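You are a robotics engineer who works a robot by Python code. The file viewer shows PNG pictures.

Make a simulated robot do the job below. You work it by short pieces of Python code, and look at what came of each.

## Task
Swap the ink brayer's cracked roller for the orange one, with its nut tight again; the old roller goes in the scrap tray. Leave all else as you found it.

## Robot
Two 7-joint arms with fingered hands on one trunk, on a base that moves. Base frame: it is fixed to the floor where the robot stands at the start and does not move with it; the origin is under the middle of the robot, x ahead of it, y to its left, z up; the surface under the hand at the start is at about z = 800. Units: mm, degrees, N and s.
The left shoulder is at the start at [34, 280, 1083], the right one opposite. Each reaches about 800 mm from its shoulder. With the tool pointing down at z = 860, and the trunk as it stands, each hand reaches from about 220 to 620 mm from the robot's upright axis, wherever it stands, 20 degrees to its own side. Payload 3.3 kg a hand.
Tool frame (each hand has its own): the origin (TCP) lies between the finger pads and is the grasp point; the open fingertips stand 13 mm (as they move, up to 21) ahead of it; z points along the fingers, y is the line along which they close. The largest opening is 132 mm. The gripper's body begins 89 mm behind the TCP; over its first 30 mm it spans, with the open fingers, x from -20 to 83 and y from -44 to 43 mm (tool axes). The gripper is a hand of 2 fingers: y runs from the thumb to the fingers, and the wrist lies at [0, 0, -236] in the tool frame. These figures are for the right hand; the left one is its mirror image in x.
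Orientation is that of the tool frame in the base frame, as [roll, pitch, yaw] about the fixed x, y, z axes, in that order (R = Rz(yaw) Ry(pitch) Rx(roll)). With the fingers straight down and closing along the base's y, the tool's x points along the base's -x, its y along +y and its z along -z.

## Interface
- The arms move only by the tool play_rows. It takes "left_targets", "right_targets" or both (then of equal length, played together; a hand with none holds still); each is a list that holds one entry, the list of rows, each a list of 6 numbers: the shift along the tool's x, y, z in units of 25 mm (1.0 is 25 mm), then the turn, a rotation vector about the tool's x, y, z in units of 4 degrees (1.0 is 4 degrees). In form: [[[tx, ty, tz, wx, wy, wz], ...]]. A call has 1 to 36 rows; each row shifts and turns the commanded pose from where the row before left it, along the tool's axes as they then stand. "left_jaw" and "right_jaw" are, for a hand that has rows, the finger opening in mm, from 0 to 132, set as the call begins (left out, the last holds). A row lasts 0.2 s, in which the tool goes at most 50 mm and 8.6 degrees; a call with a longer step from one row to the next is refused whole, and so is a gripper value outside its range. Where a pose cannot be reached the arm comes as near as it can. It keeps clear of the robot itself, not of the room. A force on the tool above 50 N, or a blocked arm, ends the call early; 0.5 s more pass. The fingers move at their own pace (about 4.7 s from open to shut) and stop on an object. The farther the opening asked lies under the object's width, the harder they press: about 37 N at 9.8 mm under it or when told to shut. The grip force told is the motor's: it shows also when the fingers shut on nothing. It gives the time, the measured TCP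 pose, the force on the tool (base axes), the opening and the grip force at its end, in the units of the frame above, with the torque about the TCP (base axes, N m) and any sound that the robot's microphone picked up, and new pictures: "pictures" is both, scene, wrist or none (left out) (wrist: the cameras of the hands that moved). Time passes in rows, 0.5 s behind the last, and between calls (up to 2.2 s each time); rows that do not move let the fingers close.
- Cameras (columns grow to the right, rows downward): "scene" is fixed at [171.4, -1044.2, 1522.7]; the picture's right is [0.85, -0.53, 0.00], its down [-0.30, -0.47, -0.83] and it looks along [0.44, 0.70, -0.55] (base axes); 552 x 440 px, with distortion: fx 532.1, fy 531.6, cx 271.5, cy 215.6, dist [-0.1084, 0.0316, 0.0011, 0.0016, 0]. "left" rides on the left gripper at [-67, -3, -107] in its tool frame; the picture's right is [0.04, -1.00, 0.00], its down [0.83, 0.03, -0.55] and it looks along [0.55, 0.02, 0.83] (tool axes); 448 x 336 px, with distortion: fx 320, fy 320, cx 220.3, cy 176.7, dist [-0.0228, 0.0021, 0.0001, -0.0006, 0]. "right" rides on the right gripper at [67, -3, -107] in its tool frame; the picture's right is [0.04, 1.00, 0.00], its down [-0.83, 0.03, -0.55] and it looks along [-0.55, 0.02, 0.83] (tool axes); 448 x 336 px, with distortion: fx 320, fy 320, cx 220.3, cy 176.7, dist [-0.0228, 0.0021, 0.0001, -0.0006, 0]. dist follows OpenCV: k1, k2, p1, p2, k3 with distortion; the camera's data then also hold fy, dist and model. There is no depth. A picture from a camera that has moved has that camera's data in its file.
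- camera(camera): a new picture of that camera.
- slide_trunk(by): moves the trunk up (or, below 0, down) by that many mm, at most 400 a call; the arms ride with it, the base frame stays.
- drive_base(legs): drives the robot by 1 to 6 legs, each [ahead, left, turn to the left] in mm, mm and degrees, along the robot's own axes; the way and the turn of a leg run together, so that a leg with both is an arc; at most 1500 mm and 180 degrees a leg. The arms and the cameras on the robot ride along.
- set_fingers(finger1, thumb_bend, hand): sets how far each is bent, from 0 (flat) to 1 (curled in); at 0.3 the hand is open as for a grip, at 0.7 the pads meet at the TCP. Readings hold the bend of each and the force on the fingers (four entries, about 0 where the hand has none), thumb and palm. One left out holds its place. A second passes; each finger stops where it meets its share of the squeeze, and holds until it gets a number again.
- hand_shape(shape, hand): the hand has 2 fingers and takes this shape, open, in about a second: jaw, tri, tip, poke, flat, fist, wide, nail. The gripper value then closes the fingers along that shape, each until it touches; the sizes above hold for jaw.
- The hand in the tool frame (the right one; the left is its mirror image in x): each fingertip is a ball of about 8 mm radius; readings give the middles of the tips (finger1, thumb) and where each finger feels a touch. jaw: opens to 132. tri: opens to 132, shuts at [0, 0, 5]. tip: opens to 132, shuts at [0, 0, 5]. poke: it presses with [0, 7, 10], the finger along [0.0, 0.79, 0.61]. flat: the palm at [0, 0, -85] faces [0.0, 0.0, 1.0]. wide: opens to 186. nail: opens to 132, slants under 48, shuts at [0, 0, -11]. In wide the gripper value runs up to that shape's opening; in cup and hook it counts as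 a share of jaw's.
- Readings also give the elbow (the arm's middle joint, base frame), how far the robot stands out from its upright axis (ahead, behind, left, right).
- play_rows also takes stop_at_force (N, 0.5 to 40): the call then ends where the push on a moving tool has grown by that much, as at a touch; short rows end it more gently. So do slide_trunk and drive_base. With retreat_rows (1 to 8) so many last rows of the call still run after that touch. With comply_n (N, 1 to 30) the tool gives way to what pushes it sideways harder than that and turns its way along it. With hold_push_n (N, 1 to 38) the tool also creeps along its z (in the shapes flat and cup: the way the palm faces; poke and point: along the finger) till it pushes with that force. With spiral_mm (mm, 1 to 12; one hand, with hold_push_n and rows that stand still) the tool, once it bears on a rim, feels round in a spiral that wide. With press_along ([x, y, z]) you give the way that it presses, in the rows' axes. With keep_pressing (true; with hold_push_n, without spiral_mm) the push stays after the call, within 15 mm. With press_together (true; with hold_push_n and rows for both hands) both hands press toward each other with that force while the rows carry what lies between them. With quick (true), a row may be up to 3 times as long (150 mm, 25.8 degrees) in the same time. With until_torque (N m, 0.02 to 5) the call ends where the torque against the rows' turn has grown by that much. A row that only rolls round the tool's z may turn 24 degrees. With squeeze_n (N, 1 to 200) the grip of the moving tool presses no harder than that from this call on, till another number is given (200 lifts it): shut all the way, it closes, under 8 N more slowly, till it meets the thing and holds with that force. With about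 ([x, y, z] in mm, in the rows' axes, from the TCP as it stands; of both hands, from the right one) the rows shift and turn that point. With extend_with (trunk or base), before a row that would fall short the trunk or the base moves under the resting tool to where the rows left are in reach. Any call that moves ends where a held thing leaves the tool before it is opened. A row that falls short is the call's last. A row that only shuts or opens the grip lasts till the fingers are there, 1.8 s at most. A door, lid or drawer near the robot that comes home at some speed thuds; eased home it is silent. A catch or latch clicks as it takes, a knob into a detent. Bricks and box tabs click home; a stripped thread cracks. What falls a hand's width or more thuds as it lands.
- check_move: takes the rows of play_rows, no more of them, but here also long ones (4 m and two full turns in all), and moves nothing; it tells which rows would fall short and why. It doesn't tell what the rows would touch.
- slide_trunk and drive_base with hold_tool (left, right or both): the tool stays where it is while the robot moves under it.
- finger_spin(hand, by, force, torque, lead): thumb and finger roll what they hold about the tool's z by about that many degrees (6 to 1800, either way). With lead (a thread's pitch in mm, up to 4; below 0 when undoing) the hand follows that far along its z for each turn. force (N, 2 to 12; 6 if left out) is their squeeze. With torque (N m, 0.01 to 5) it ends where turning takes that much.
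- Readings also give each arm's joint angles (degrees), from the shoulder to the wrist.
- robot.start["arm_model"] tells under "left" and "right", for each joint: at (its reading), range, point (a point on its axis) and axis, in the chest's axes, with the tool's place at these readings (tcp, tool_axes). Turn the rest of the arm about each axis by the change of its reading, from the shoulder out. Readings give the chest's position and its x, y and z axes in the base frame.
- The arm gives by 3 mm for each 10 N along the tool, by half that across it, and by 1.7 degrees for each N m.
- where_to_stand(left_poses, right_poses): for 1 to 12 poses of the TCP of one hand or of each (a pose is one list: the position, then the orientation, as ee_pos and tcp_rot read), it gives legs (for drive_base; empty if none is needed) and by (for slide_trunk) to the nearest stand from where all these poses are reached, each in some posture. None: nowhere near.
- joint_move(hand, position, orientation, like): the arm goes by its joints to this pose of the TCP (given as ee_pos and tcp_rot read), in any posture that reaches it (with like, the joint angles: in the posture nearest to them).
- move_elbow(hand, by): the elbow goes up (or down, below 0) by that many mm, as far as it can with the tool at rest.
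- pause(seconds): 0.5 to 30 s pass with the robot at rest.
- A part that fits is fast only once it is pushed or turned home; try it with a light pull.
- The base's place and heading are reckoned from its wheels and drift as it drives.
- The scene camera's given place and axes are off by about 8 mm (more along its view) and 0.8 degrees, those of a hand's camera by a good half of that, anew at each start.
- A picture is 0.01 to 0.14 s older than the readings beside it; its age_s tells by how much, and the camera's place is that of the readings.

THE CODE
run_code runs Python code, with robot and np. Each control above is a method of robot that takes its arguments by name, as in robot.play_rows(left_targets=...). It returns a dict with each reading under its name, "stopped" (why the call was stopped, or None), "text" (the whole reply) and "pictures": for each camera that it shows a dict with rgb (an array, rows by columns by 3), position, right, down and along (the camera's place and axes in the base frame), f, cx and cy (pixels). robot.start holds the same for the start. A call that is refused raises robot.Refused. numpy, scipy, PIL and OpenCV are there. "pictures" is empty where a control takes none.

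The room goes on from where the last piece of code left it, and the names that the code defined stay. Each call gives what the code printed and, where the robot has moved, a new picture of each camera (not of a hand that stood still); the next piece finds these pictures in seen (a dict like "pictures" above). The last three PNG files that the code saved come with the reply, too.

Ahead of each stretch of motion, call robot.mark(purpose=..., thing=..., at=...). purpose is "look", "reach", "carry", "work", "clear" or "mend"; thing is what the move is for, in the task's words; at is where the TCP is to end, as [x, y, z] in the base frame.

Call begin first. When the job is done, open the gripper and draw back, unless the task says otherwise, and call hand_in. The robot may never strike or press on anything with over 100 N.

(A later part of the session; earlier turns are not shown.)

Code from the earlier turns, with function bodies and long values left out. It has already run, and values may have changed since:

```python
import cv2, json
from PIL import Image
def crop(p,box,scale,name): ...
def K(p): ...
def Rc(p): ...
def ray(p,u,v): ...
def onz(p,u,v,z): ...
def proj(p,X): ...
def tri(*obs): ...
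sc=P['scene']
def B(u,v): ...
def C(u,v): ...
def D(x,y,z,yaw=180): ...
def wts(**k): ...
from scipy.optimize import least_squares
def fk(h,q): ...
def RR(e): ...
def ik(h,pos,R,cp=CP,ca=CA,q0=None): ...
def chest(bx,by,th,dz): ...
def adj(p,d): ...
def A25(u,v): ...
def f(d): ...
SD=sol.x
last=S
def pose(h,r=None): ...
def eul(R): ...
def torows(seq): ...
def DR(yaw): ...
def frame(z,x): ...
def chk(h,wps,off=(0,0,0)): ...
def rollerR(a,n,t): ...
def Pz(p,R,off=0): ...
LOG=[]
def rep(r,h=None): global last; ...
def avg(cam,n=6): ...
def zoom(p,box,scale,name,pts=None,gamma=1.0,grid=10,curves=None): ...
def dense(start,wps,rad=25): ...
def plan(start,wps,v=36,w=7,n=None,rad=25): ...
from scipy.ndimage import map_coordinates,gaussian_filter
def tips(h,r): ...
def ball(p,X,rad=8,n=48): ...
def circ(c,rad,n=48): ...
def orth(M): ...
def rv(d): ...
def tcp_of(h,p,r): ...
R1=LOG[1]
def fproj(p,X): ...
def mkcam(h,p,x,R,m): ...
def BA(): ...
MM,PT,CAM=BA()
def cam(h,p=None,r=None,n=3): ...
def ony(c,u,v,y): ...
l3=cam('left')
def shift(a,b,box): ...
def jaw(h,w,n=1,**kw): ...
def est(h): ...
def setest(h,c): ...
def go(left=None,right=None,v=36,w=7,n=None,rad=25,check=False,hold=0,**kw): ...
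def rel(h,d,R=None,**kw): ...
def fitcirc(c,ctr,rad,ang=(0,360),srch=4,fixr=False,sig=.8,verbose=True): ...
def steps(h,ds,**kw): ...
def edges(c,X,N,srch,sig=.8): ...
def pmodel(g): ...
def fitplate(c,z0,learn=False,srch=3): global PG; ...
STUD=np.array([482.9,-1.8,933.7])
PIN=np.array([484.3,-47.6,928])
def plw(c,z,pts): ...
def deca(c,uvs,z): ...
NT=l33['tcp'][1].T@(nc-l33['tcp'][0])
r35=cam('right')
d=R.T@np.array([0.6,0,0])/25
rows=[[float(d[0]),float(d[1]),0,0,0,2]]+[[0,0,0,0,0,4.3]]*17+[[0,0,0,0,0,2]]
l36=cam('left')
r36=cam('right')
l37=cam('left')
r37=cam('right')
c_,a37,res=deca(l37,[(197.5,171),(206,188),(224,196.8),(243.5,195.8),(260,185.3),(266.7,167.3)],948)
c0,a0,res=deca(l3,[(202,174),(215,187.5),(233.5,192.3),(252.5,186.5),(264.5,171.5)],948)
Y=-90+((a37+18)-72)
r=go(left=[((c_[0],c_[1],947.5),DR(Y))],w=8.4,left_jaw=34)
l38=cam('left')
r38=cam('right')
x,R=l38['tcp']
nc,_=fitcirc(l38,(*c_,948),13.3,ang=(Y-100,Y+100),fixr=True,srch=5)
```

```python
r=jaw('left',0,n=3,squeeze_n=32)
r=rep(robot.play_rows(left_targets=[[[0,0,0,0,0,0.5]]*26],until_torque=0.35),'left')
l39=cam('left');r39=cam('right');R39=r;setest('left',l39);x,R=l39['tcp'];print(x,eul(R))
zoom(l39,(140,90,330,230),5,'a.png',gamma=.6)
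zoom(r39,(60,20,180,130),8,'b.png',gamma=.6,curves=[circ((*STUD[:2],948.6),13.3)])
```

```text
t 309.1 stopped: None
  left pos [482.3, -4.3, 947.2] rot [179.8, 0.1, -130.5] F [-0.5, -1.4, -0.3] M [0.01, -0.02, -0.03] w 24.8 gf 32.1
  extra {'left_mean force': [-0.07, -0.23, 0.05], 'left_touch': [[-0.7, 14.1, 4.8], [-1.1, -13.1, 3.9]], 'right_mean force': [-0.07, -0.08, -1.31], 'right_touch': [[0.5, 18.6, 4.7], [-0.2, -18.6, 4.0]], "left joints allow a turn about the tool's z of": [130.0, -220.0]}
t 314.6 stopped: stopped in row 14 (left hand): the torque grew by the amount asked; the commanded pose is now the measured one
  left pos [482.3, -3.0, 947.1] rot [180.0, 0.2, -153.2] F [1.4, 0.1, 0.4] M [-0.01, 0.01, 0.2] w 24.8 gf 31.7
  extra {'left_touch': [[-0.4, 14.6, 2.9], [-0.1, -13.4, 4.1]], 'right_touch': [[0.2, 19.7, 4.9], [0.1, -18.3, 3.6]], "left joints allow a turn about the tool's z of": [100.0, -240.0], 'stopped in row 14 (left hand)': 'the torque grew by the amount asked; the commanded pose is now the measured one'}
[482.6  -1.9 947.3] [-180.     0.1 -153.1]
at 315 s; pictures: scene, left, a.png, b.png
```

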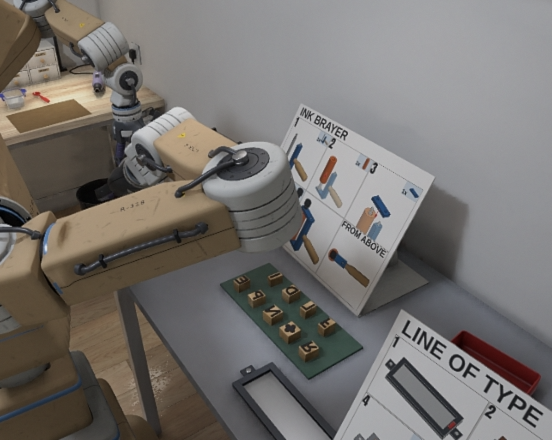

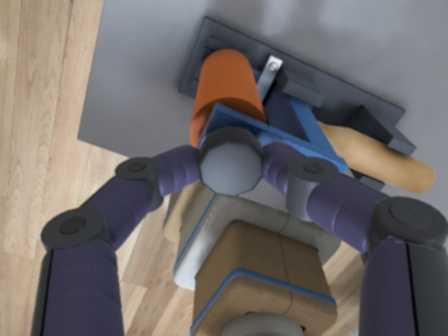

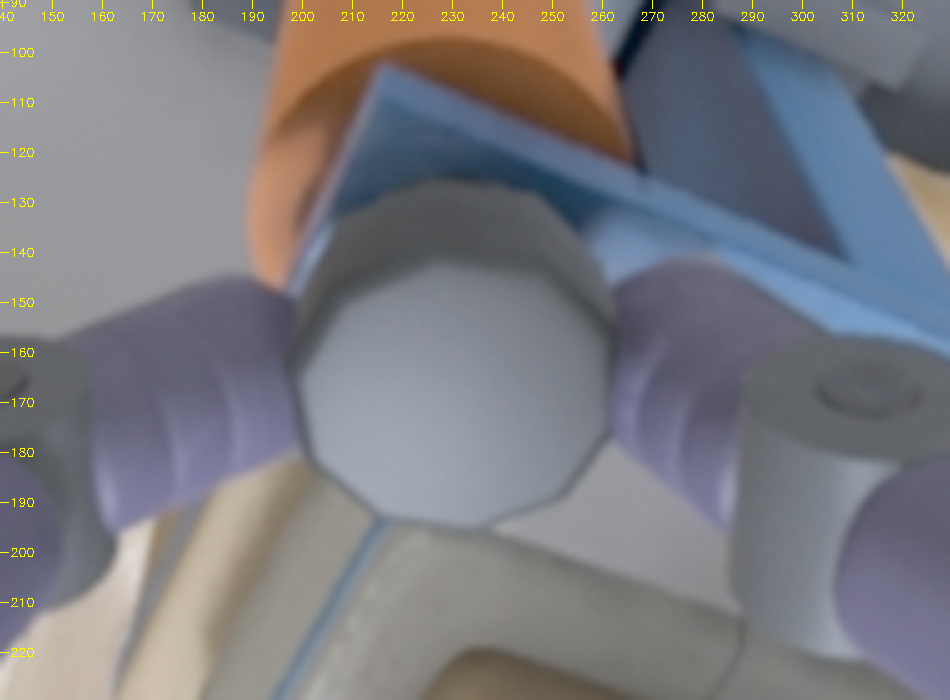

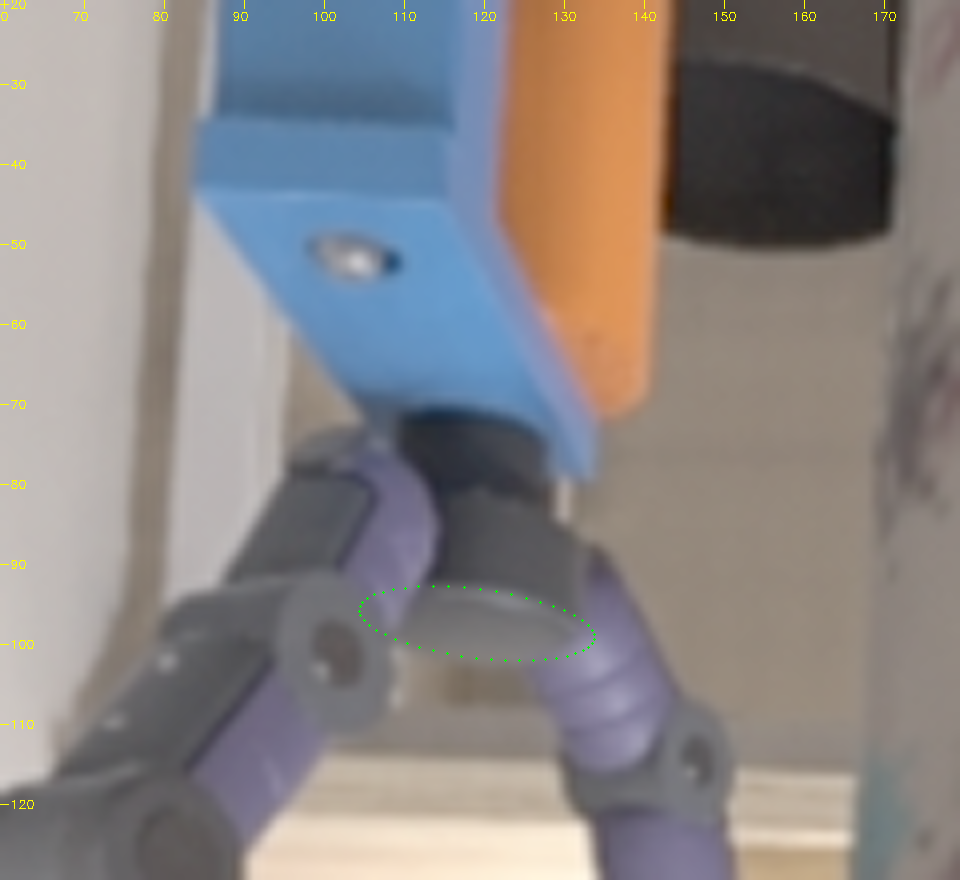

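```python
print(deca(l39,[(202,182),(216.5,193.8),(236,195.8),(253,189),(262,176)],948))
robot.mark(purpose='clear',thing="ink brayer's nut",at=[480,0,1050])
r=jaw('left',44);setest('left',l39)
r=go(left=[((482.6,-2,985),DR(-153)),((480,0,1050),DR(-110))],v=26,left_jaw=70)
l40=cam('left');r40=cam('right');R40=r;setest('left',l40);setest('right',r40)
zoom(l40,(0,0,448,336),2.5,'a.png',gamma=.7,grid=20)
zoom(r40,(60,20,180,130),8,'b.png',gamma=.6)
zoom(CAM['r1'],(0,170,140,290),7,'c.png',gamma=.7)
```

```text
(array([482.5,  -2. ]), np.float64(-2.6712099660643185), array([-0.3,  0.1,  0.1,  0.1, -0.3]))
t 315.9 stopped: None
  left pos [481.9, -3.0, 947.2] rot [180.0, 0.0, -153.6] F [0.4, 0.1, 0.1] M [0.03, 0.0, -0.02] w 44.8 gf 0.1
  extra {'left_mean force': [0.38, -0.04, 0.39], 'right_mean force': [-0.05, -0.05, -1.51], 'right_touch': [[0.5, 17.9, 4.5], [-0.6, -18.4, 4.3]], "left joints allow a turn about the tool's z of": [100.0, -240.0]}
t 318.3 stopped: None
  left pos [480.0, -1.1, 1049.7] rot [180.0, 0.1, -110.2] F [0.7, -0.4, 0.0] M [-0.02, -0.02, -0.02] w 70.4 gf 0.0
  extra {'right_touch': [[0.2, 18.2, 4.7], [0.2, -18.6, 4.2]], "left joints allow a turn about the tool's z of": [150.0, -200.0]}
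at 318 s; pictures: scene, left, a.png, b.png, c.png
```

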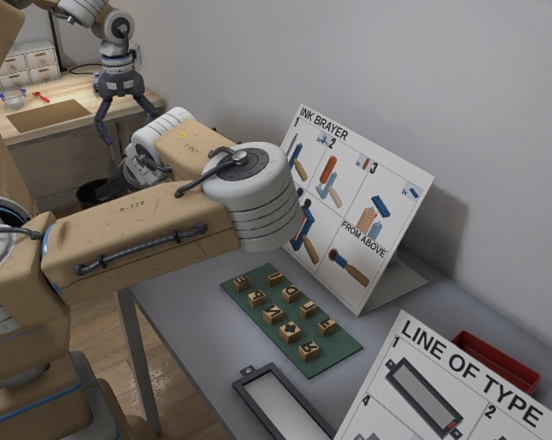

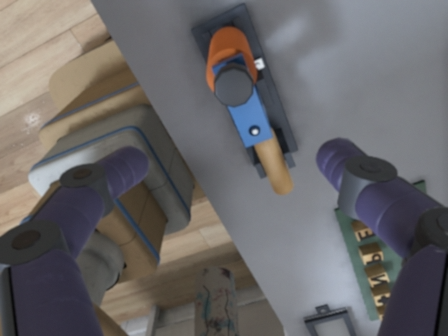

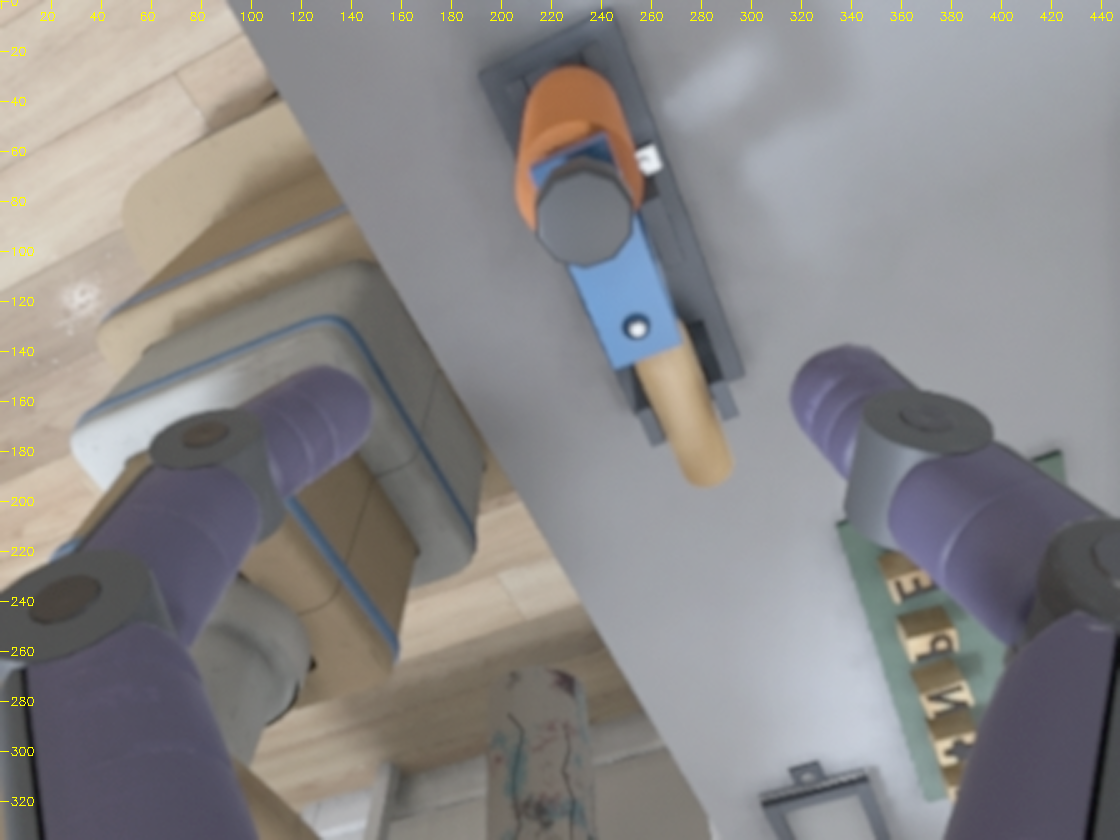

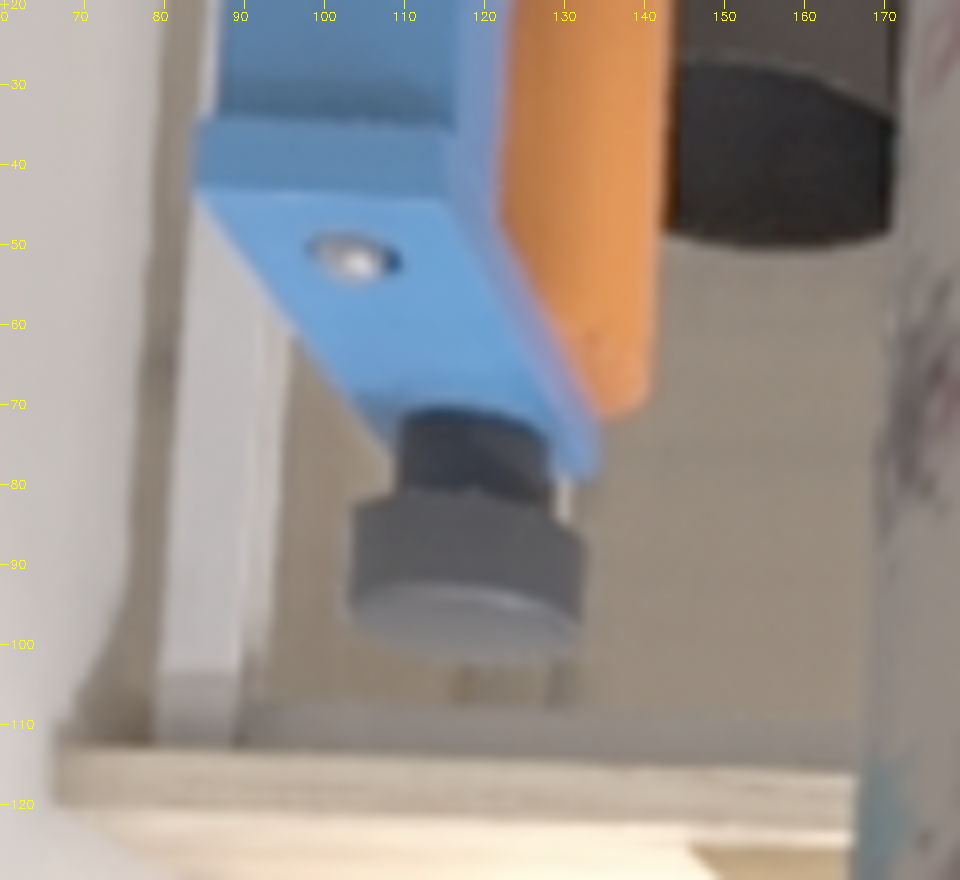

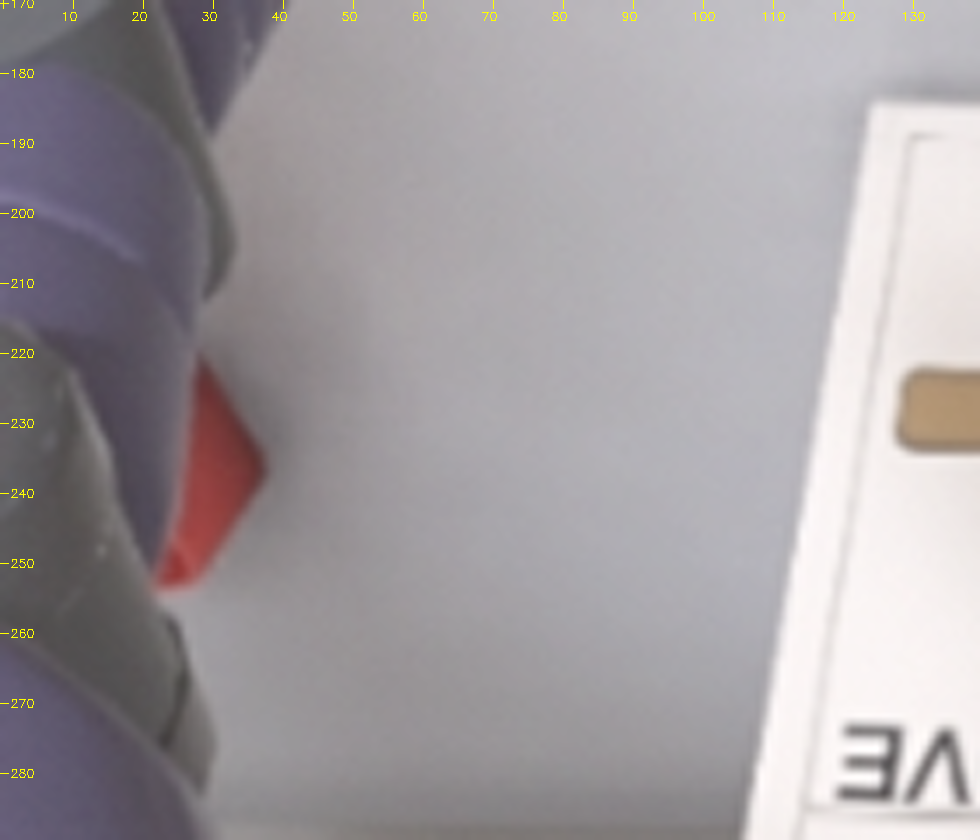

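```python
c1=CAM['r1']
cardBR=onz(c1,124,184,802);matR=[onz(c1,48,64,804),onz(c1,72,158,804)];print(cardBR,matR)
kn=[(B(675,187),np.array([612,25,901.])),((146.3,194.5),PIN),((137,178),PT['nut']),(B(500,822),PT['bmm']),(B(281,552),PT['bmp']),(A25(551,711),PT['mat1']),(A25(673,657),PT['mat2']),(A25(224,572),PT['tab']),(A25(897,788),cardBR),(A25(772,943),matR[0]),(A25(907,867),matR[1]),((205,178.5),tips('right',R1)[0])]
def f(d):
    s=adj(sc,d);return np.r_[d[:3]/8,d[3:]/.8,np.concatenate([fproj(s,X)[0]-a for a,X in kn])]
so=least_squares(f,SD);print(so.x,so.fun);sc3=adj(sc,so.x)
print('tray corner',tri((c1,27,253),(sc3,463.5,330)),onz(c1,38,236.5,801),onz(c1,28,220,801))
print('tray rim',[onz(sc3,400+u/7,290+v/7,836) for u,v in [(445,280),(990,598),(905,730),(355,358)]])
for z in (1050,1060,1070): print(z,onz(sc3,*A25(753,259),z),onz(sc3,*A25(1088,440),z),'card2',onz(sc3,*A25(1004,773),z),onz(sc3,*A25(1379,1022),z))
print('ink foot',onz(sc3,*A25(1070,706),802))
print('column seg3',tri((l40,158,261),(CAM['l1'],347,201)),'seg2',tri((l40,189,218),(CAM['l1'],345,147)),tri((l40,135,127),(CAM['l1'],230,150)))
print('waist',tri((l40,122,258),(CAM['l1'],297,224)))
print(last['right_joint angles'],last['right_elbow'],last['stands out'],last['chest position'])
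```

```text
[ 713.8 -500.7  802. ] [array([ 546.5, -566.1,  804. ]), array([ 671.5, -565.6,  804. ])]
[ 1.6  6.3  0.   0.7  0.2 -0.8] [ 0.2  0.8  0.   0.9  0.2 -1.   0.1 -0.4  0.4 -0.2  0.5 -0.1 -0.2 -0.1
  0.2  0.3 -0.1 -0.4 -0.  -0.4 -0.3  0.5 -0.7  1.6 -0.7 -0.4  1.  -0.8
 -0.1  0.3]
tray corner (array([ 825.5, -658.2,  833.8]), [0.9, 0.9]) [ 823. -656.  801.] [ 788.  -661.9  801. ]
tray rim [array([ 822.3, -659.9,  836. ]), array([ 847.3, -804.4,  836. ]), array([ 797.7, -815.9,  836. ]), array([ 782.3, -665.1,  836. ])]
1050 [ 894.3  -54.1 1050. ] [ 888.1 -485.2 1050. ] card2 [ 583.  -706.5 1050. ] [ 606.4 -910.5 1050. ]
1060 [ 879.1  -74.9 1060. ] [ 873.  -496.9 1060. ] card2 [ 574.4 -713.5 1060. ] [ 597.3 -913.2 1060. ]
1070 [ 863.8  -95.7 1070. ] [ 857.8 -508.6 1070. ] card2 [ 565.7 -720.5 1070. ] [ 588.1 -915.9 1070. ]
ink foot [ 901.6 -505.2  802. ]
column seg3 (array([ 209. , -322.9,  741.7]), [2.3, 2.3]) seg2 (array([ 241. , -361.7,  590.4]), [3.0, 3.0]) (array([ 253.8, -107.1,  608. ]), [2.0, 2.0])
waist (array([ 231. , -211.2,  831. ]), [2.7, 2.7])
[108.0, 27.7, -92.8, 130.0, -33.5, 0.7, 17.0] [416.3, -621.4, 1234.9] [422.0, 302.0, 462.0, 446.0] [139.2, -228.0, 1161.5]
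at 318 s; pictures: none, as the robot has not moved
```

```python
ta=np.array([0.165,-0.986,0]);tn=np.array([0.986,0.165,0])
Rt=rollerR(ta+[0,0,-0.10],0.3*tn+[0,0,-1],45);print(Rt.round(2).T.tolist())
TT=np.array([785,-710,826.])-5*Rt[:,2]
def segd(a,b,pts):
    t=np.clip((pts-a)@(b-a)/((b-a)@(b-a)),0,1);return np.linalg.norm(pts-(a+t[:,None]*(b-a)),axis=1).min()
uu,vv=np.meshgrid(np.linspace(0,1,30),np.linspace(0,1,40));uu=uu.reshape(-1,1);vv=vv.reshape(-1,1)
CARD2=np.array([574,-714,1060.])+uu*[-152,-17,-259]+vv*[48,-417,0];CARD1=np.array([873,-497,1060.])+uu*[-159,-3,-259]+vv*[6,422,0]
for st in [(210,-270),(220,-275),(220,-300)]:
    off=np.array([st[0]-130.2,st[1]+230.3,0]);cp=np.array(last['chest position'])+off;ca=np.array(last['chest axes']).T
    p0,R0=est('right');seq=plan((p0+off,R0),[(TT+[-60,60,130],Rt),(TT+[0,0,70],Rt),(TT,Rt)],v=40,w=8);q=np.array(last['right_joint angles'])
    print(st,chk('right',[(TT+[-60,60,130],Rt),(TT+[0,0,70],Rt),(TT,Rt),(TT+[20,0,0],Rt)],off).split('\n')[0])
    for i,(p,R) in enumerate(seq):
        q,e=ik('right',p,R,cp,ca,q);pts=[cp+ca@x for x in fk('right',q)[2]]
        if i%3==0 or i==len(seq)-1: print('  ',p,'elb',pts[3],'wr',pts[5],round(e,1),'card2',round(segd(pts[3],pts[5],CARD2)),'card1',round(segd(p,pts[5],CARD1)),q.round())
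```

```text
[[-0.07, -0.79, 0.6], [-0.95, -0.13, -0.29], [0.31, -0.59, -0.74]]
(210, -270) every row is in reach
   [ 478.4 -220.4 1032.5] elb [ 492.7 -662.5 1231.8] wr [ 486.1 -406.7 1177.7] 0.0 card2 197 card1 325 [107.  28. -93. 129. -33.   2.  16.]
   [ 520.  -292.7 1020.2] elb [ 467.1 -676.8 1280.4] wr [ 512.9 -434.9 1208.8] 0.0 card2 243 card1 283 [ 120.   31. -100.  125.  -42.   14.   14.]
   [ 576.6 -391.2 1003.4] elb [ 446.6 -662.4 1325.3] wr [ 548.1 -457.9 1228.3] 0.0 card2 276 card1 224 [ 132.   28. -112.  117.  -54.   23.    2.]
   [ 633.2 -489.8  986.5] elb [ 450.6 -627.6 1340.1] wr [ 584.4 -472.6 1217.2] 0.0 card2 276 card1 166 [ 134.   20. -124.  107.  -65.   20.  -11.]
   [ 689.8 -588.4  969.7] elb [ 476.6 -594.9 1316.4] wr [ 624.5 -490.2 1174.6] 0.0 card2 248 card1 141 [ 128.   13. -134.   95.  -74.   10.  -21.]
   [ 751.  -674.6  932.2] elb [ 508.  -588.7 1252.2] wr [ 678.6 -534.2 1108.1] 0.0 card2 194 card1 155 [ 115.   11. -141.   73.  -74.   -2.  -35.]
   [ 783.5 -707.   845. ] elb [ 523.2 -582.9 1166.9] wr [ 711.1 -566.7 1020.9] 0.0 card2 148 card1 130 [  97.   10. -142.   50.  -65.   -5.  -46.]
   [ 783.5 -707.   829.7] elb [ 523.5 -579.7 1154. ] wr [ 711.1 -566.7 1005.6] 0.0 card2 146 card1 124 [  95.    9. -142.   48.  -64.   -5.  -46.]
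(220, -275) every row is in reach
   [ 488.4 -225.4 1032.5] elb [ 502.7 -667.5 1231.8] wr [ 496.1 -411.7 1177.7] 0.0 card2 192 card1 317 [107.  28. -93. 129. -33.   2.  16.]
   [ 528.5 -297.1 1020.1] elb [ 477.1 -681.2 1281. ] wr [ 521.4 -439.2 1208.9] 0.0 card2 239 card1 275 [ 120.   31. -100.  125.  -42.   14.   14.]
   [ 583.  -395.  1003.2] elb [ 456.  -666.5 1326.7] wr [ 554.4 -461.1 1228.3] 0.0 card2 273 card1 219 [ 132.   28. -112.  118.  -54.   22.    3.]
   [ 637.6 -492.9  986.3] elb [ 459.1 -631.5 1342.4] wr [ 588.6 -474.6 1216.8] 0.0 card2 274 card1 162 [ 135.   20. -124.  109.  -64.   20.   -9.]
   [ 692.1 -590.8  969.4] elb [ 484.7 -598.2 1320. ] wr [ 626.6 -491.3 1173.6] 0.0 card2 247 card1 141 [ 129.   13. -134.   97.  -73.    9.  -19.]
   [ 752.  -675.5  931.2] elb [ 516.6 -596.9 1254.9] wr [ 679.6 -535.2 1107.1] 0.0 card2 191 card1 155 [ 115.   12. -140.   77.  -75.   -3.  -32.]
   [ 783.5 -707.   844.8] elb [ 532.4 -591.9 1175.9] wr [ 711.1 -566.7 1020.7] 0.0 card2 146 card1 130 [  99.   11. -142.   56.  -65.   -6.  -42.]
   [ 783.5 -707.   829.7] elb [ 533.1 -589.3 1163.4] wr [ 711.1 -566.7 1005.6] 0.0 card2 143 card1 124 [  97.   10. -142.   54.  -64.   -7.  -42.]
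(220, -300) every row is in reach
   [ 488.4 -250.4 1032.5] elb [ 502.7 -692.5 1231.8] wr [ 496.1 -436.7 1177.7] 0.0 card2 187 card1 316 [107.  28. -93. 129. -33.   2.  16.]
   [ 531.4 -322.9 1019.2] elb [ 476.9 -701.8 1286. ] wr [ 523.2 -461.2 1210.7] 0.0 card2 235 card1 272 [ 121.   30. -100.  125.  -42.   14.   14.]
   [ 590.  -421.8 1001.1] elb [ 458.1 -678.1 1332.7] wr [ 558.7 -477.2 1228.7] 0.0 card2 267 card1 211 [ 133.   25. -113.  116.  -55.   23.    3.]
   [ 648.6 -520.6  982.9] elb [ 465.5 -634.  1343. ] wr [ 595.8 -485.3 1210.6] 0.0 card2 265 card1 153 [ 134.   15. -126.  105.  -66.   20.   -9.]
   [ 707.2 -619.5  964.8] elb [ 495.9 -594.9 1307.4] wr [ 638.1 -499.7 1156.4] 0.0 card2 235 card1 152 [ 126.    7. -136.   92.  -75.    8.  -19.]
   [ 772.4 -695.9  910.5] elb [ 525.8 -603.5 1231.5] wr [ 700.  -555.6 1086.3] 0.0 card2 171 card1 151 [ 110.    8. -142.   67.  -72.   -2.  -36.]
   [ 783.5 -707.   829.7] elb [ 534.8 -596.  1161.8] wr [ 711.1 -566.7 1005.6] 0.0 card2 138 card1 124 [  96.    7. -142.   53.  -66.   -5.  -40.]
at 318 s; pictures: scene
```

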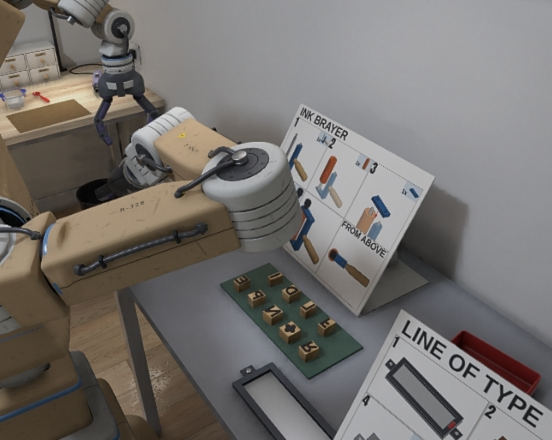

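```python
robot.mark(purpose='carry',thing="cracked roller",at=[float(x) for x in TT])
r=rep(robot.drive_base(legs=[[80,-45,0]]));print(r['robot x, y, heading'])
if not r['stopped']:
    r=go(right=[(TT+[-60,60,130],Rt)],v=38,w=8)
    print(r['right_elbow'],r['right_joint angles'])
r41=cam('right');R41=r;setest('right',r41)
def rect(c,L,W,z): return np.array([[*(c+s*L/2*ta+t*W/2*tn)[:2],z] for s in np.linspace(-1,1,15) for t in np.linspace(-1,1,11) if abs(s)==1 or abs(t)==1])
zoom(r41,(0,0,448,336),2.5,'a.png',gamma=.7,grid=20,curves=[rect(np.array([787,-740,0]),147,100,835)])
```

```text
t 320.2 stopped: None
  left pos [557.9, -46.0, 1049.4] rot [179.8, 0.1, -110.3] F [0.8, -0.6, 0.0] M [0.0, 0.0, 0.04] w 70.4 gf 0.0
  right pos [478.1, -226.4, 1032.7] rot [179.7, 52.1, -88.0] F [-0.4, -0.2, -0.7] M [0.0, 0.0, 0.01] w 32.2 gf 28.0
  extra {'right_touch': [[0.5, 19.1, 5.2], [-0.2, -18.0, 4.0]]}
[206.2, -277.6, -0.5]
t 323.7 stopped: None
  right pos [721.6, -646.8, 960.6] rot [-159.0, -37.1, -95.3] F [-0.7, 0.5, -1.1] M [0.02, 0.02, 0.02] w 32.2 gf 28.0
  extra {'right_touch': [[0.3, 19.4, 4.5], [0.0, -18.0, 4.0]], "right joints allow a turn about the tool's z of": [200.0, -150.0]}
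[495.6, -581.1, 1291.3] [123.1, 7.8, -141.4, 86.7, -75.8, 2.9, -23.9]
at 324 s; pictures: scene, right, left, a.png
```

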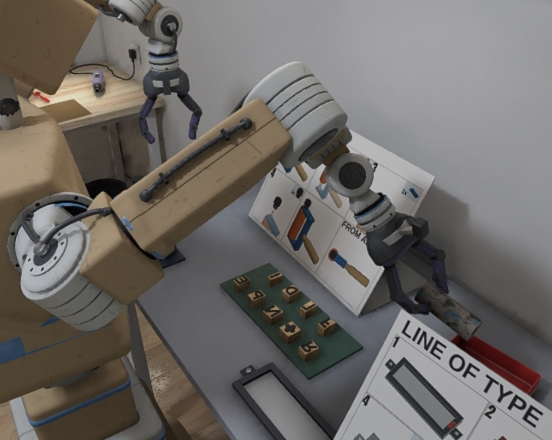

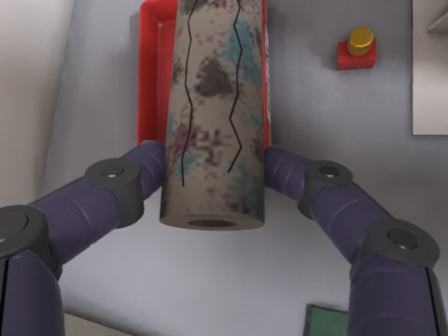

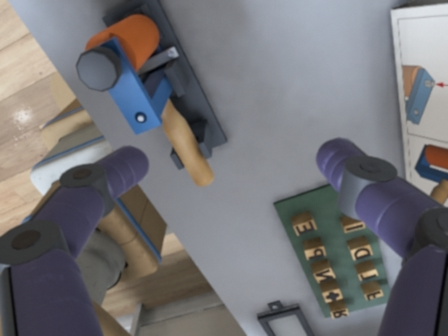

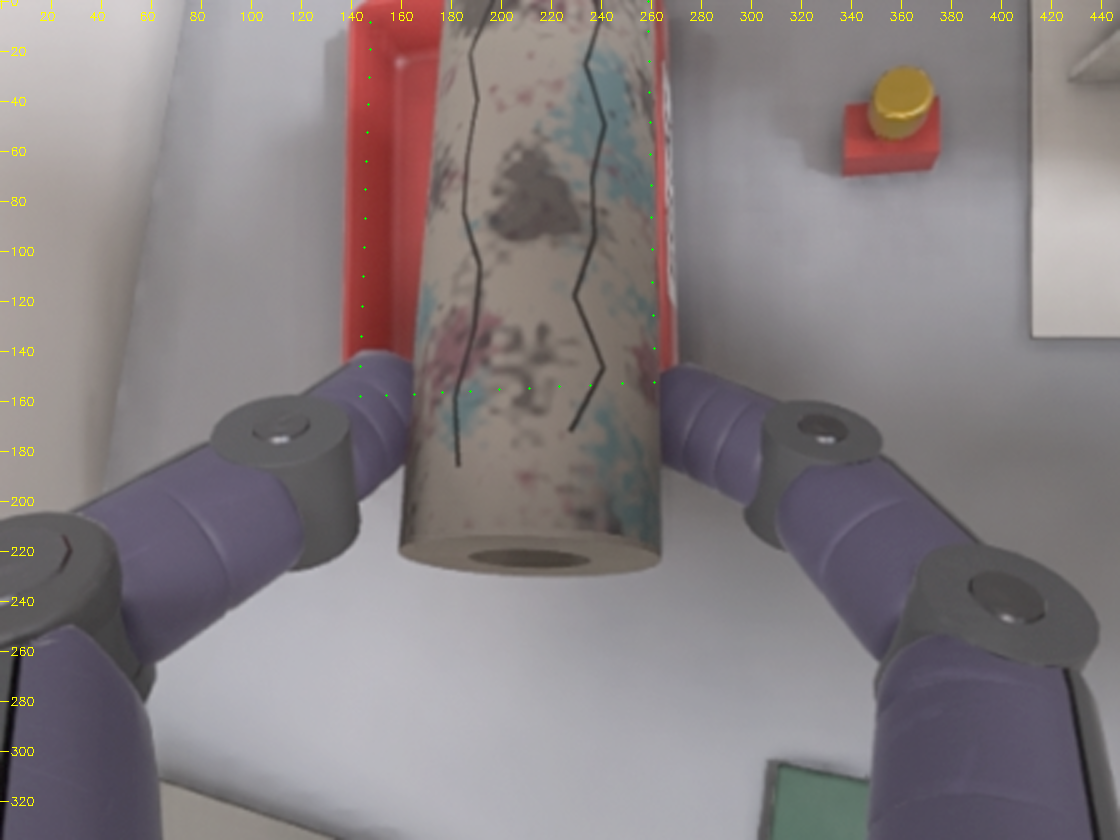

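```python
r41b=cam('right',n=10);setest('right',r41)
far=[onz(r41b,u,v,835) for u,v in [(139,15),(137,135)]];near=[onz(r41b,u,v,835) for u,v in [(262,5),(266,140)]];nb=[onz(r41b,u,v,801) for u,v in [(267.5,15),(271,140)]]
print(far,near,nb,'end',onz(r41b,152,0,835),'floor corner',onz(r41b,159,24,803))
TC=np.array([787,-740,0.])
for nm,L in(('far',far),('near',near),('nb',nb)): print(nm,[(round((x-TC)@tn,1),round((x-TC)@ta,1)) for x in L])
w=np.mean([(x-TC)@tn for x in nb])
ss,zz=np.meshgrid(np.linspace(-80,80,800),np.linspace(850,785,200))
X=TC+w*tn+ss.reshape(-1,1)*ta+zz.reshape(-1,1)*[0,0,1];uv=fproj(r41b,X).astype(np.float32).reshape(200,800,2)
Image.fromarray(cv2.remap(r41b['rgb'],uv[...,0],uv[...,1],cv2.INTER_CUBIC)).save('a.png')
```

```text
[array([ 854.6, -787.8,  835. ]), array([ 834.3, -678.4,  835. ])] [array([ 743.1, -795.8,  835. ]), array([ 723.4, -685.8,  835. ])] [array([ 744.6, -808.4,  801. ]), array([ 724.5, -693.2,  801. ])] end [ 844.2 -802.1  835. ] floor corner [ 852.3 -798.1  803. ]
far [(np.float64(58.7), np.float64(58.3)), (np.float64(56.8), np.float64(-52.9))]
near [(np.float64(-52.5), np.float64(47.7)), (np.float64(-53.7), np.float64(-64.0))]
nb [(np.float64(-53.1), np.float64(60.4)), (np.float64(-53.9), np.float64(-56.5))]
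at 324 s; pictures: a.png
```

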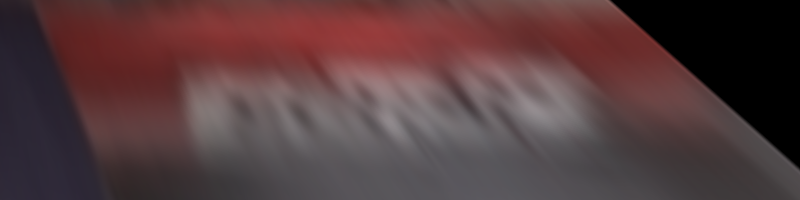

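```python
TC2=TC+2*tn-2*ta;TT=TC2-25*ta+[0,0,825]-5*Rt[:,2];print(TT)
robot.mark(purpose='carry',thing="cracked roller",at=[float(x) for x in TT])
r=go(right=[(TT+[0,0,85],Rt,30),(TT+[0,0,36],Rt)],v=24)
print(r['right_elbow'])
r42=cam('right',n=2);setest('right',r42);print(r42['tcp'][0])
zoom(r42,(0,0,448,336),2,'b.png',gamma=.7,grid=20,curves=[rect(TC2,150,110,835)])
if not r['stopped'] and r['right_elbow'][1]>-640:
    r=go(right=[(TT,Rt)],v=4,stop_at_force=3.5)
r43=cam('right',n=2);R43=r;setest('right',r43);print(r43['tcp'][0],r['right_elbow'])
zoom(r43,(0,0,448,336),2,'a.png',gamma=.7,grid=20,curves=[rect(TC2,150,110,835)])
```

```text
[ 783.  -710.1  828.7]
t 326.1 stopped: None
  right pos [783.7, -710.4, 862.2] rot [-158.6, -37.1, -95.5] F [-0.7, -0.1, -2.1] M [0.01, -0.01, -0.02] w 32.2 gf 27.2
  extra {'right_touch': [[0.6, 18.9, 4.4], [0.2, -17.8, 3.3]], "right joints allow a turn about the tool's z of": [360.0, -130.0]}
[521.2, -602.1, 1178.5]
[ 784.2 -710.   862.7]
t 328.9 stopped: None
  right pos [783.2, -709.7, 830.5] rot [-158.7, -37.2, -95.5] F [0.3, -0.3, 0.2] M [-0.05, 0.0, -0.01] w 32.2 gf 27.8
  extra {'right_touch': [[0.1, 19.1, 4.5], [0.4, -17.1, 3.5]], "right joints allow a turn about the tool's z of": [360.0, -130.0]}
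[ 782.9 -709.5  830.8] [526.2, -603.6, 1152.6]
at 329 s; pictures: scene, right, b.png, a.png
```

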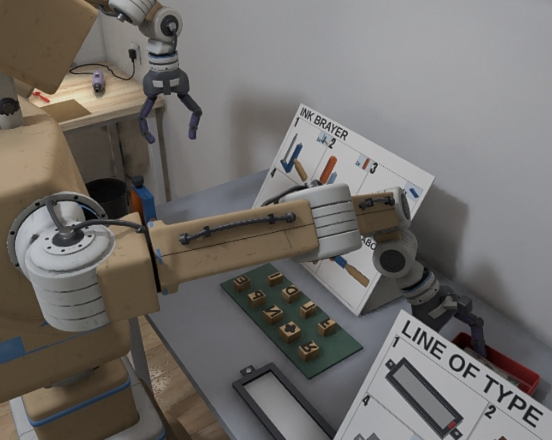

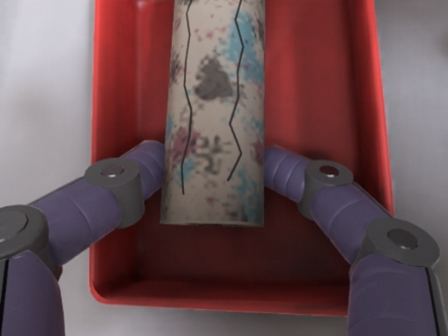

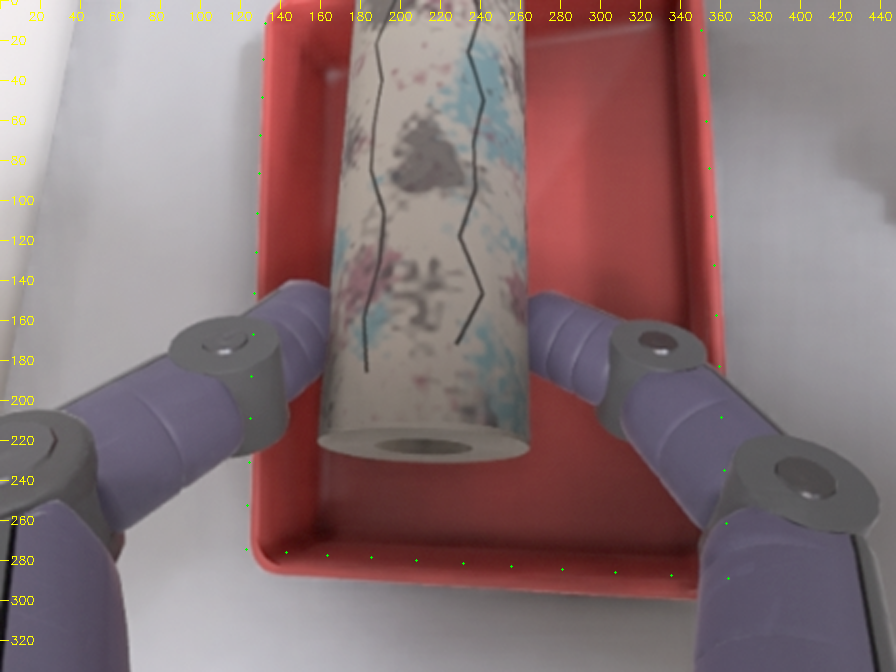

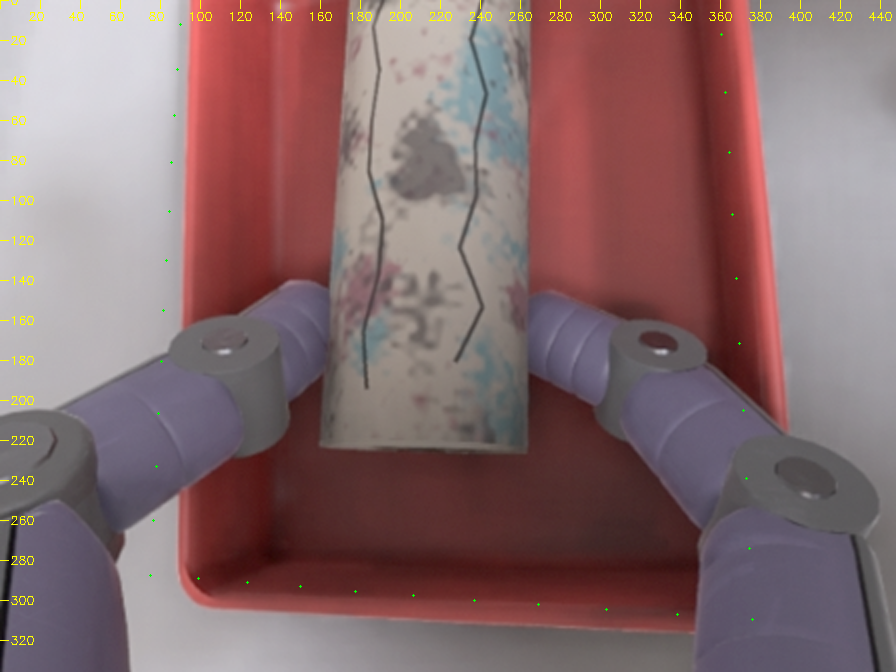

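```python
robot.mark(purpose='clear',thing="cracked roller",at=[680,-640,1000])
r=jaw('right',48,n=2);setest('right',r43)
r=go(right=[(TT+[0,0,80],Rt,35),((680,-640,1000),Rt)],v=28)
print(r['right_elbow'])
r44=cam('right');l44=cam('left');s44=avg('scene',3)
zoom(r44,(0,0,448,336),2.2,'a.png',gamma=.7,grid=20,curves=[rect(TC2,150,110,835)])
zoom(l44,(40,0,260,200),4,'b.png',gamma=.7,grid=20)
Image.fromarray(cv2.resize(np.hstack([sc['rgb'],s44['rgb']]),None,fx=1.5,fy=1.5,interpolation=cv2.INTER_CUBIC)).save('c.png')
print([ (x['t'],k,v) for x in LOG for k,v in x.items() if 'sound' in k or 'heard' in k])
```

```text
t 330.1 stopped: None
  right pos [783.2, -709.7, 830.9] rot [-158.6, -37.2, -95.5] F [0.8, -0.3, 0.4] M [-0.01, 0.02, 0.01] w 50.8 gf 0.1
  extra {'left_mean force': [-0.01, 0.03, -0.11], 'right_mean force': [0.62, -0.04, -0.02], 'right_touch': [[0.0, 60.2, -30.8], None], "right joints allow a turn about the tool's z of": [360.0, -130.0]}
t 333.1 stopped: None
  right pos [679.4, -640.3, 1001.5] rot [-159.1, -37.0, -95.2] F [0.2, -0.9, -0.6] M [0.02, 0.02, -0.01] w 49.3 gf 0.1
  extra {"right joints allow a turn about the tool's z of": [190.0, -150.0]}
[465.0, -586.5, 1336.2]
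[]
at 333 s; pictures: scene, right, a.png, b.png, c.png
```

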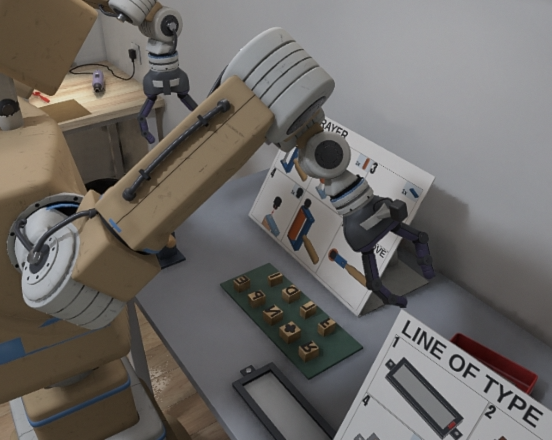

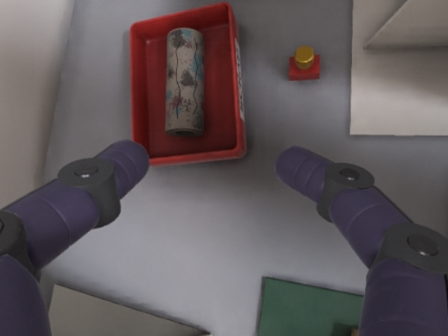

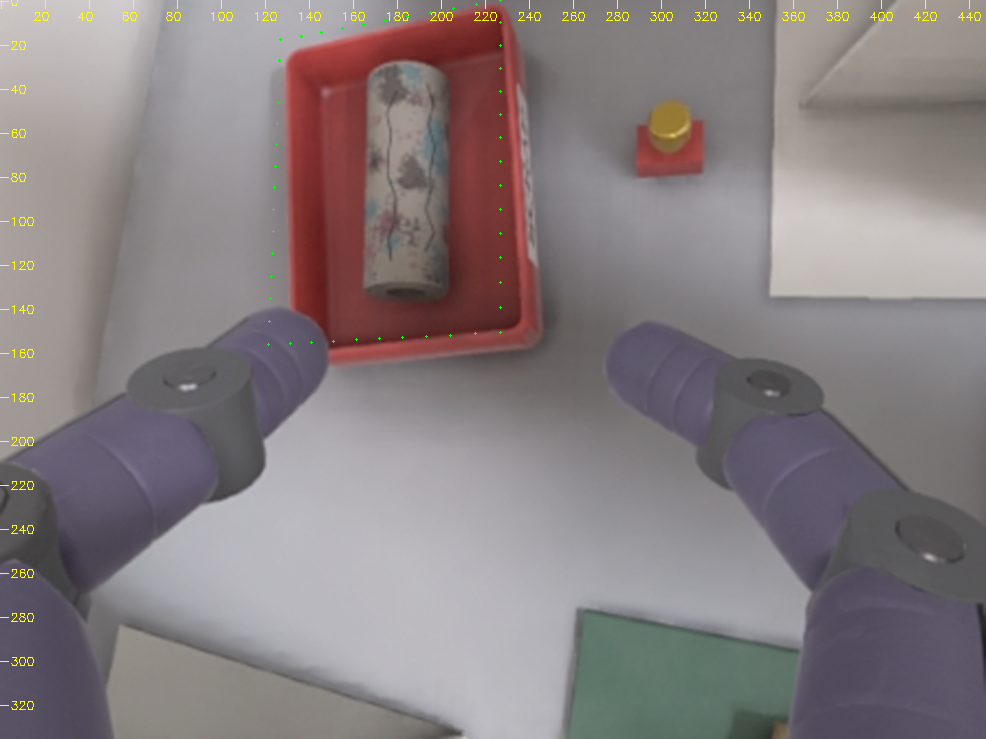

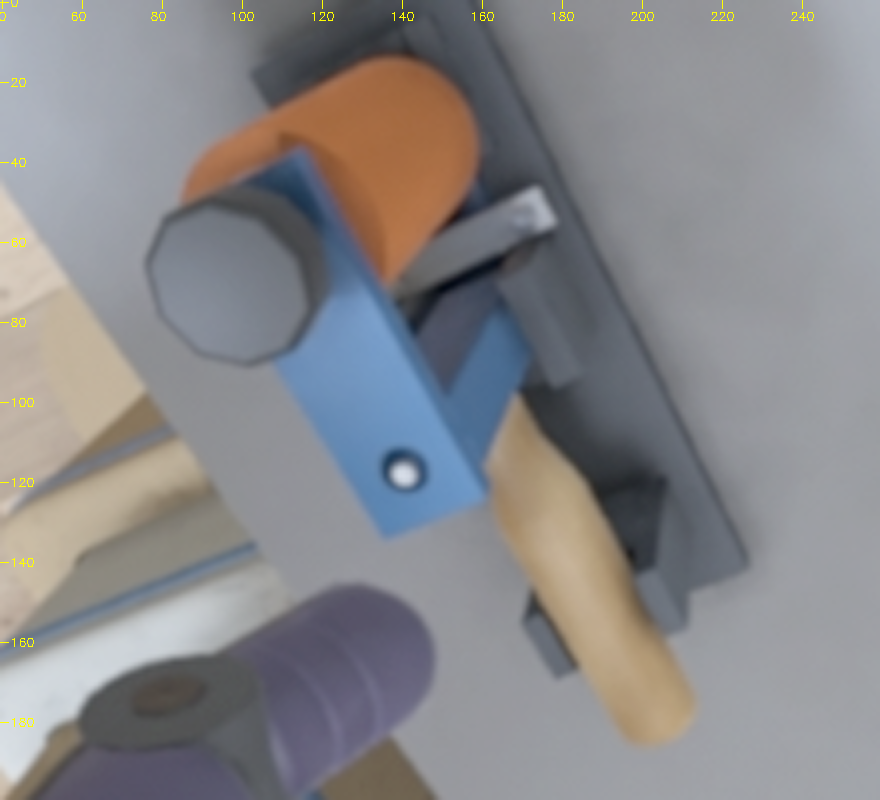

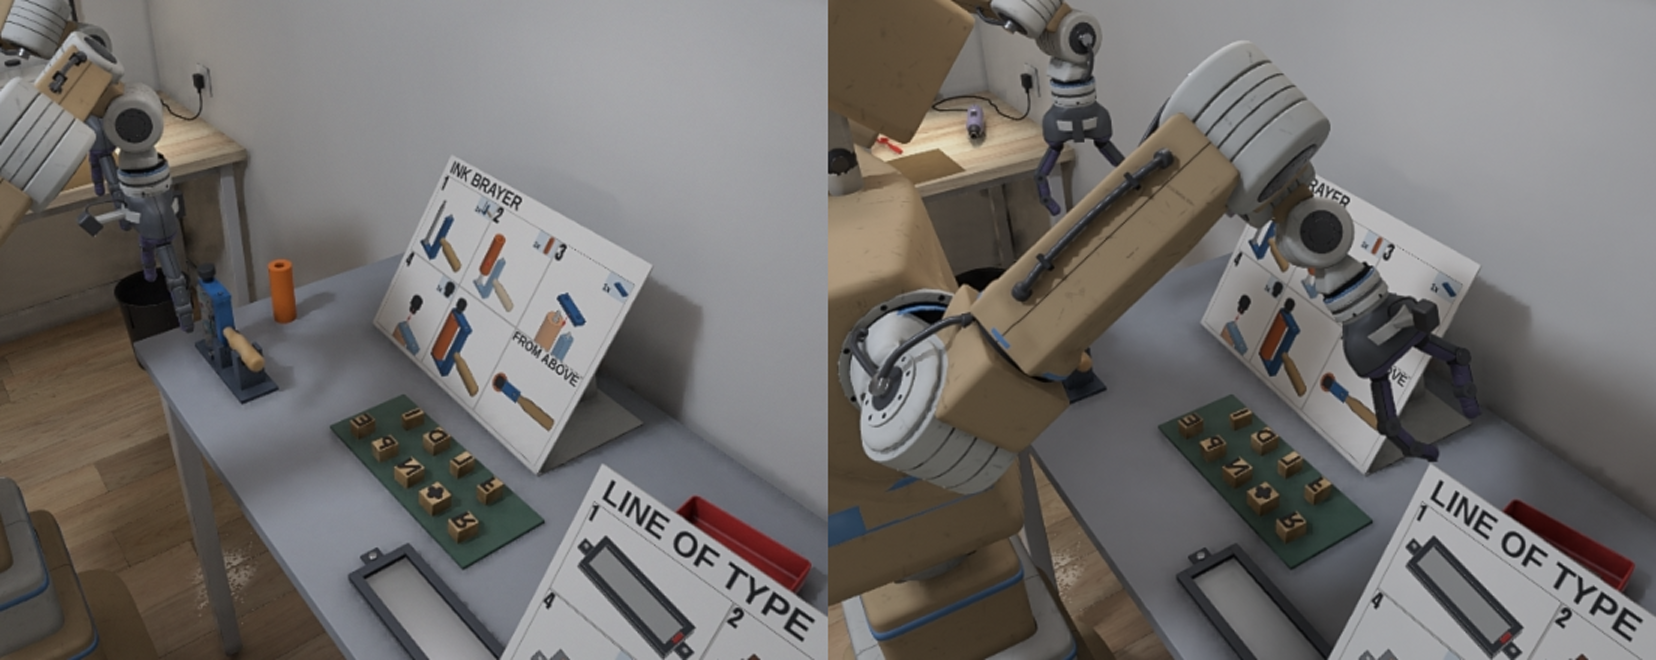

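```python
r45=cam('right',n=10)
fl=[onz(r45,u,v,835) for u,v in [(130,26),(132,135),(231,8),(241,152)]];print([(round(float((x-TC)@tn),1),round(float((x-TC)@ta),1)) for x in fl])
a_,b_=onz(r45,246,150,801),onz(r45,237.5,30,801);d=(b_-a_)/np.linalg.norm(b_-a_)
print('turn',np.degrees(np.arctan2(d[1],d[0])-np.arctan2(ta[1],ta[0])))
ss,zz=np.meshgrid(np.linspace(0,150,750),np.linspace(850,785,260))
X=a_*[1,1,0]+ss.reshape(-1,1)*d+zz.reshape(-1,1)*[0,0,1];uv=fproj(r45,X).astype(np.float32).reshape(260,750,2)
im=r45['rgb'].astype(float);im=np.clip(1.6*(im+1.5*(im-gaussian_filter(im,(1,1,0)))),0,255).astype(np.uint8)
Image.fromarray(cv2.remap(im,uv[...,0],uv[...,1],cv2.INTER_CUBIC)).save('a.png')
```

```text
[(53.1, 62.7), (46.0, -56.0), (-57.0, 63.5), (-66.0, -78.7)]
turn 3.587815266455286
at 333 s; pictures: a.png
```

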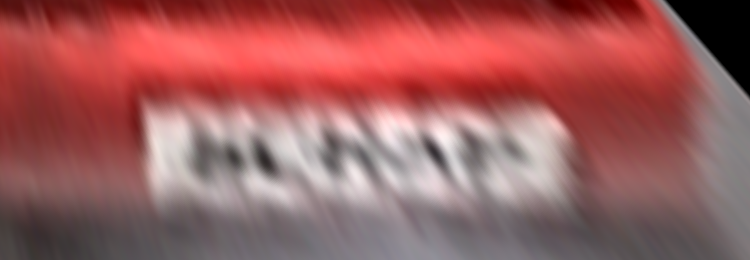

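Request:
hand_in()

```text
Handed in.
```

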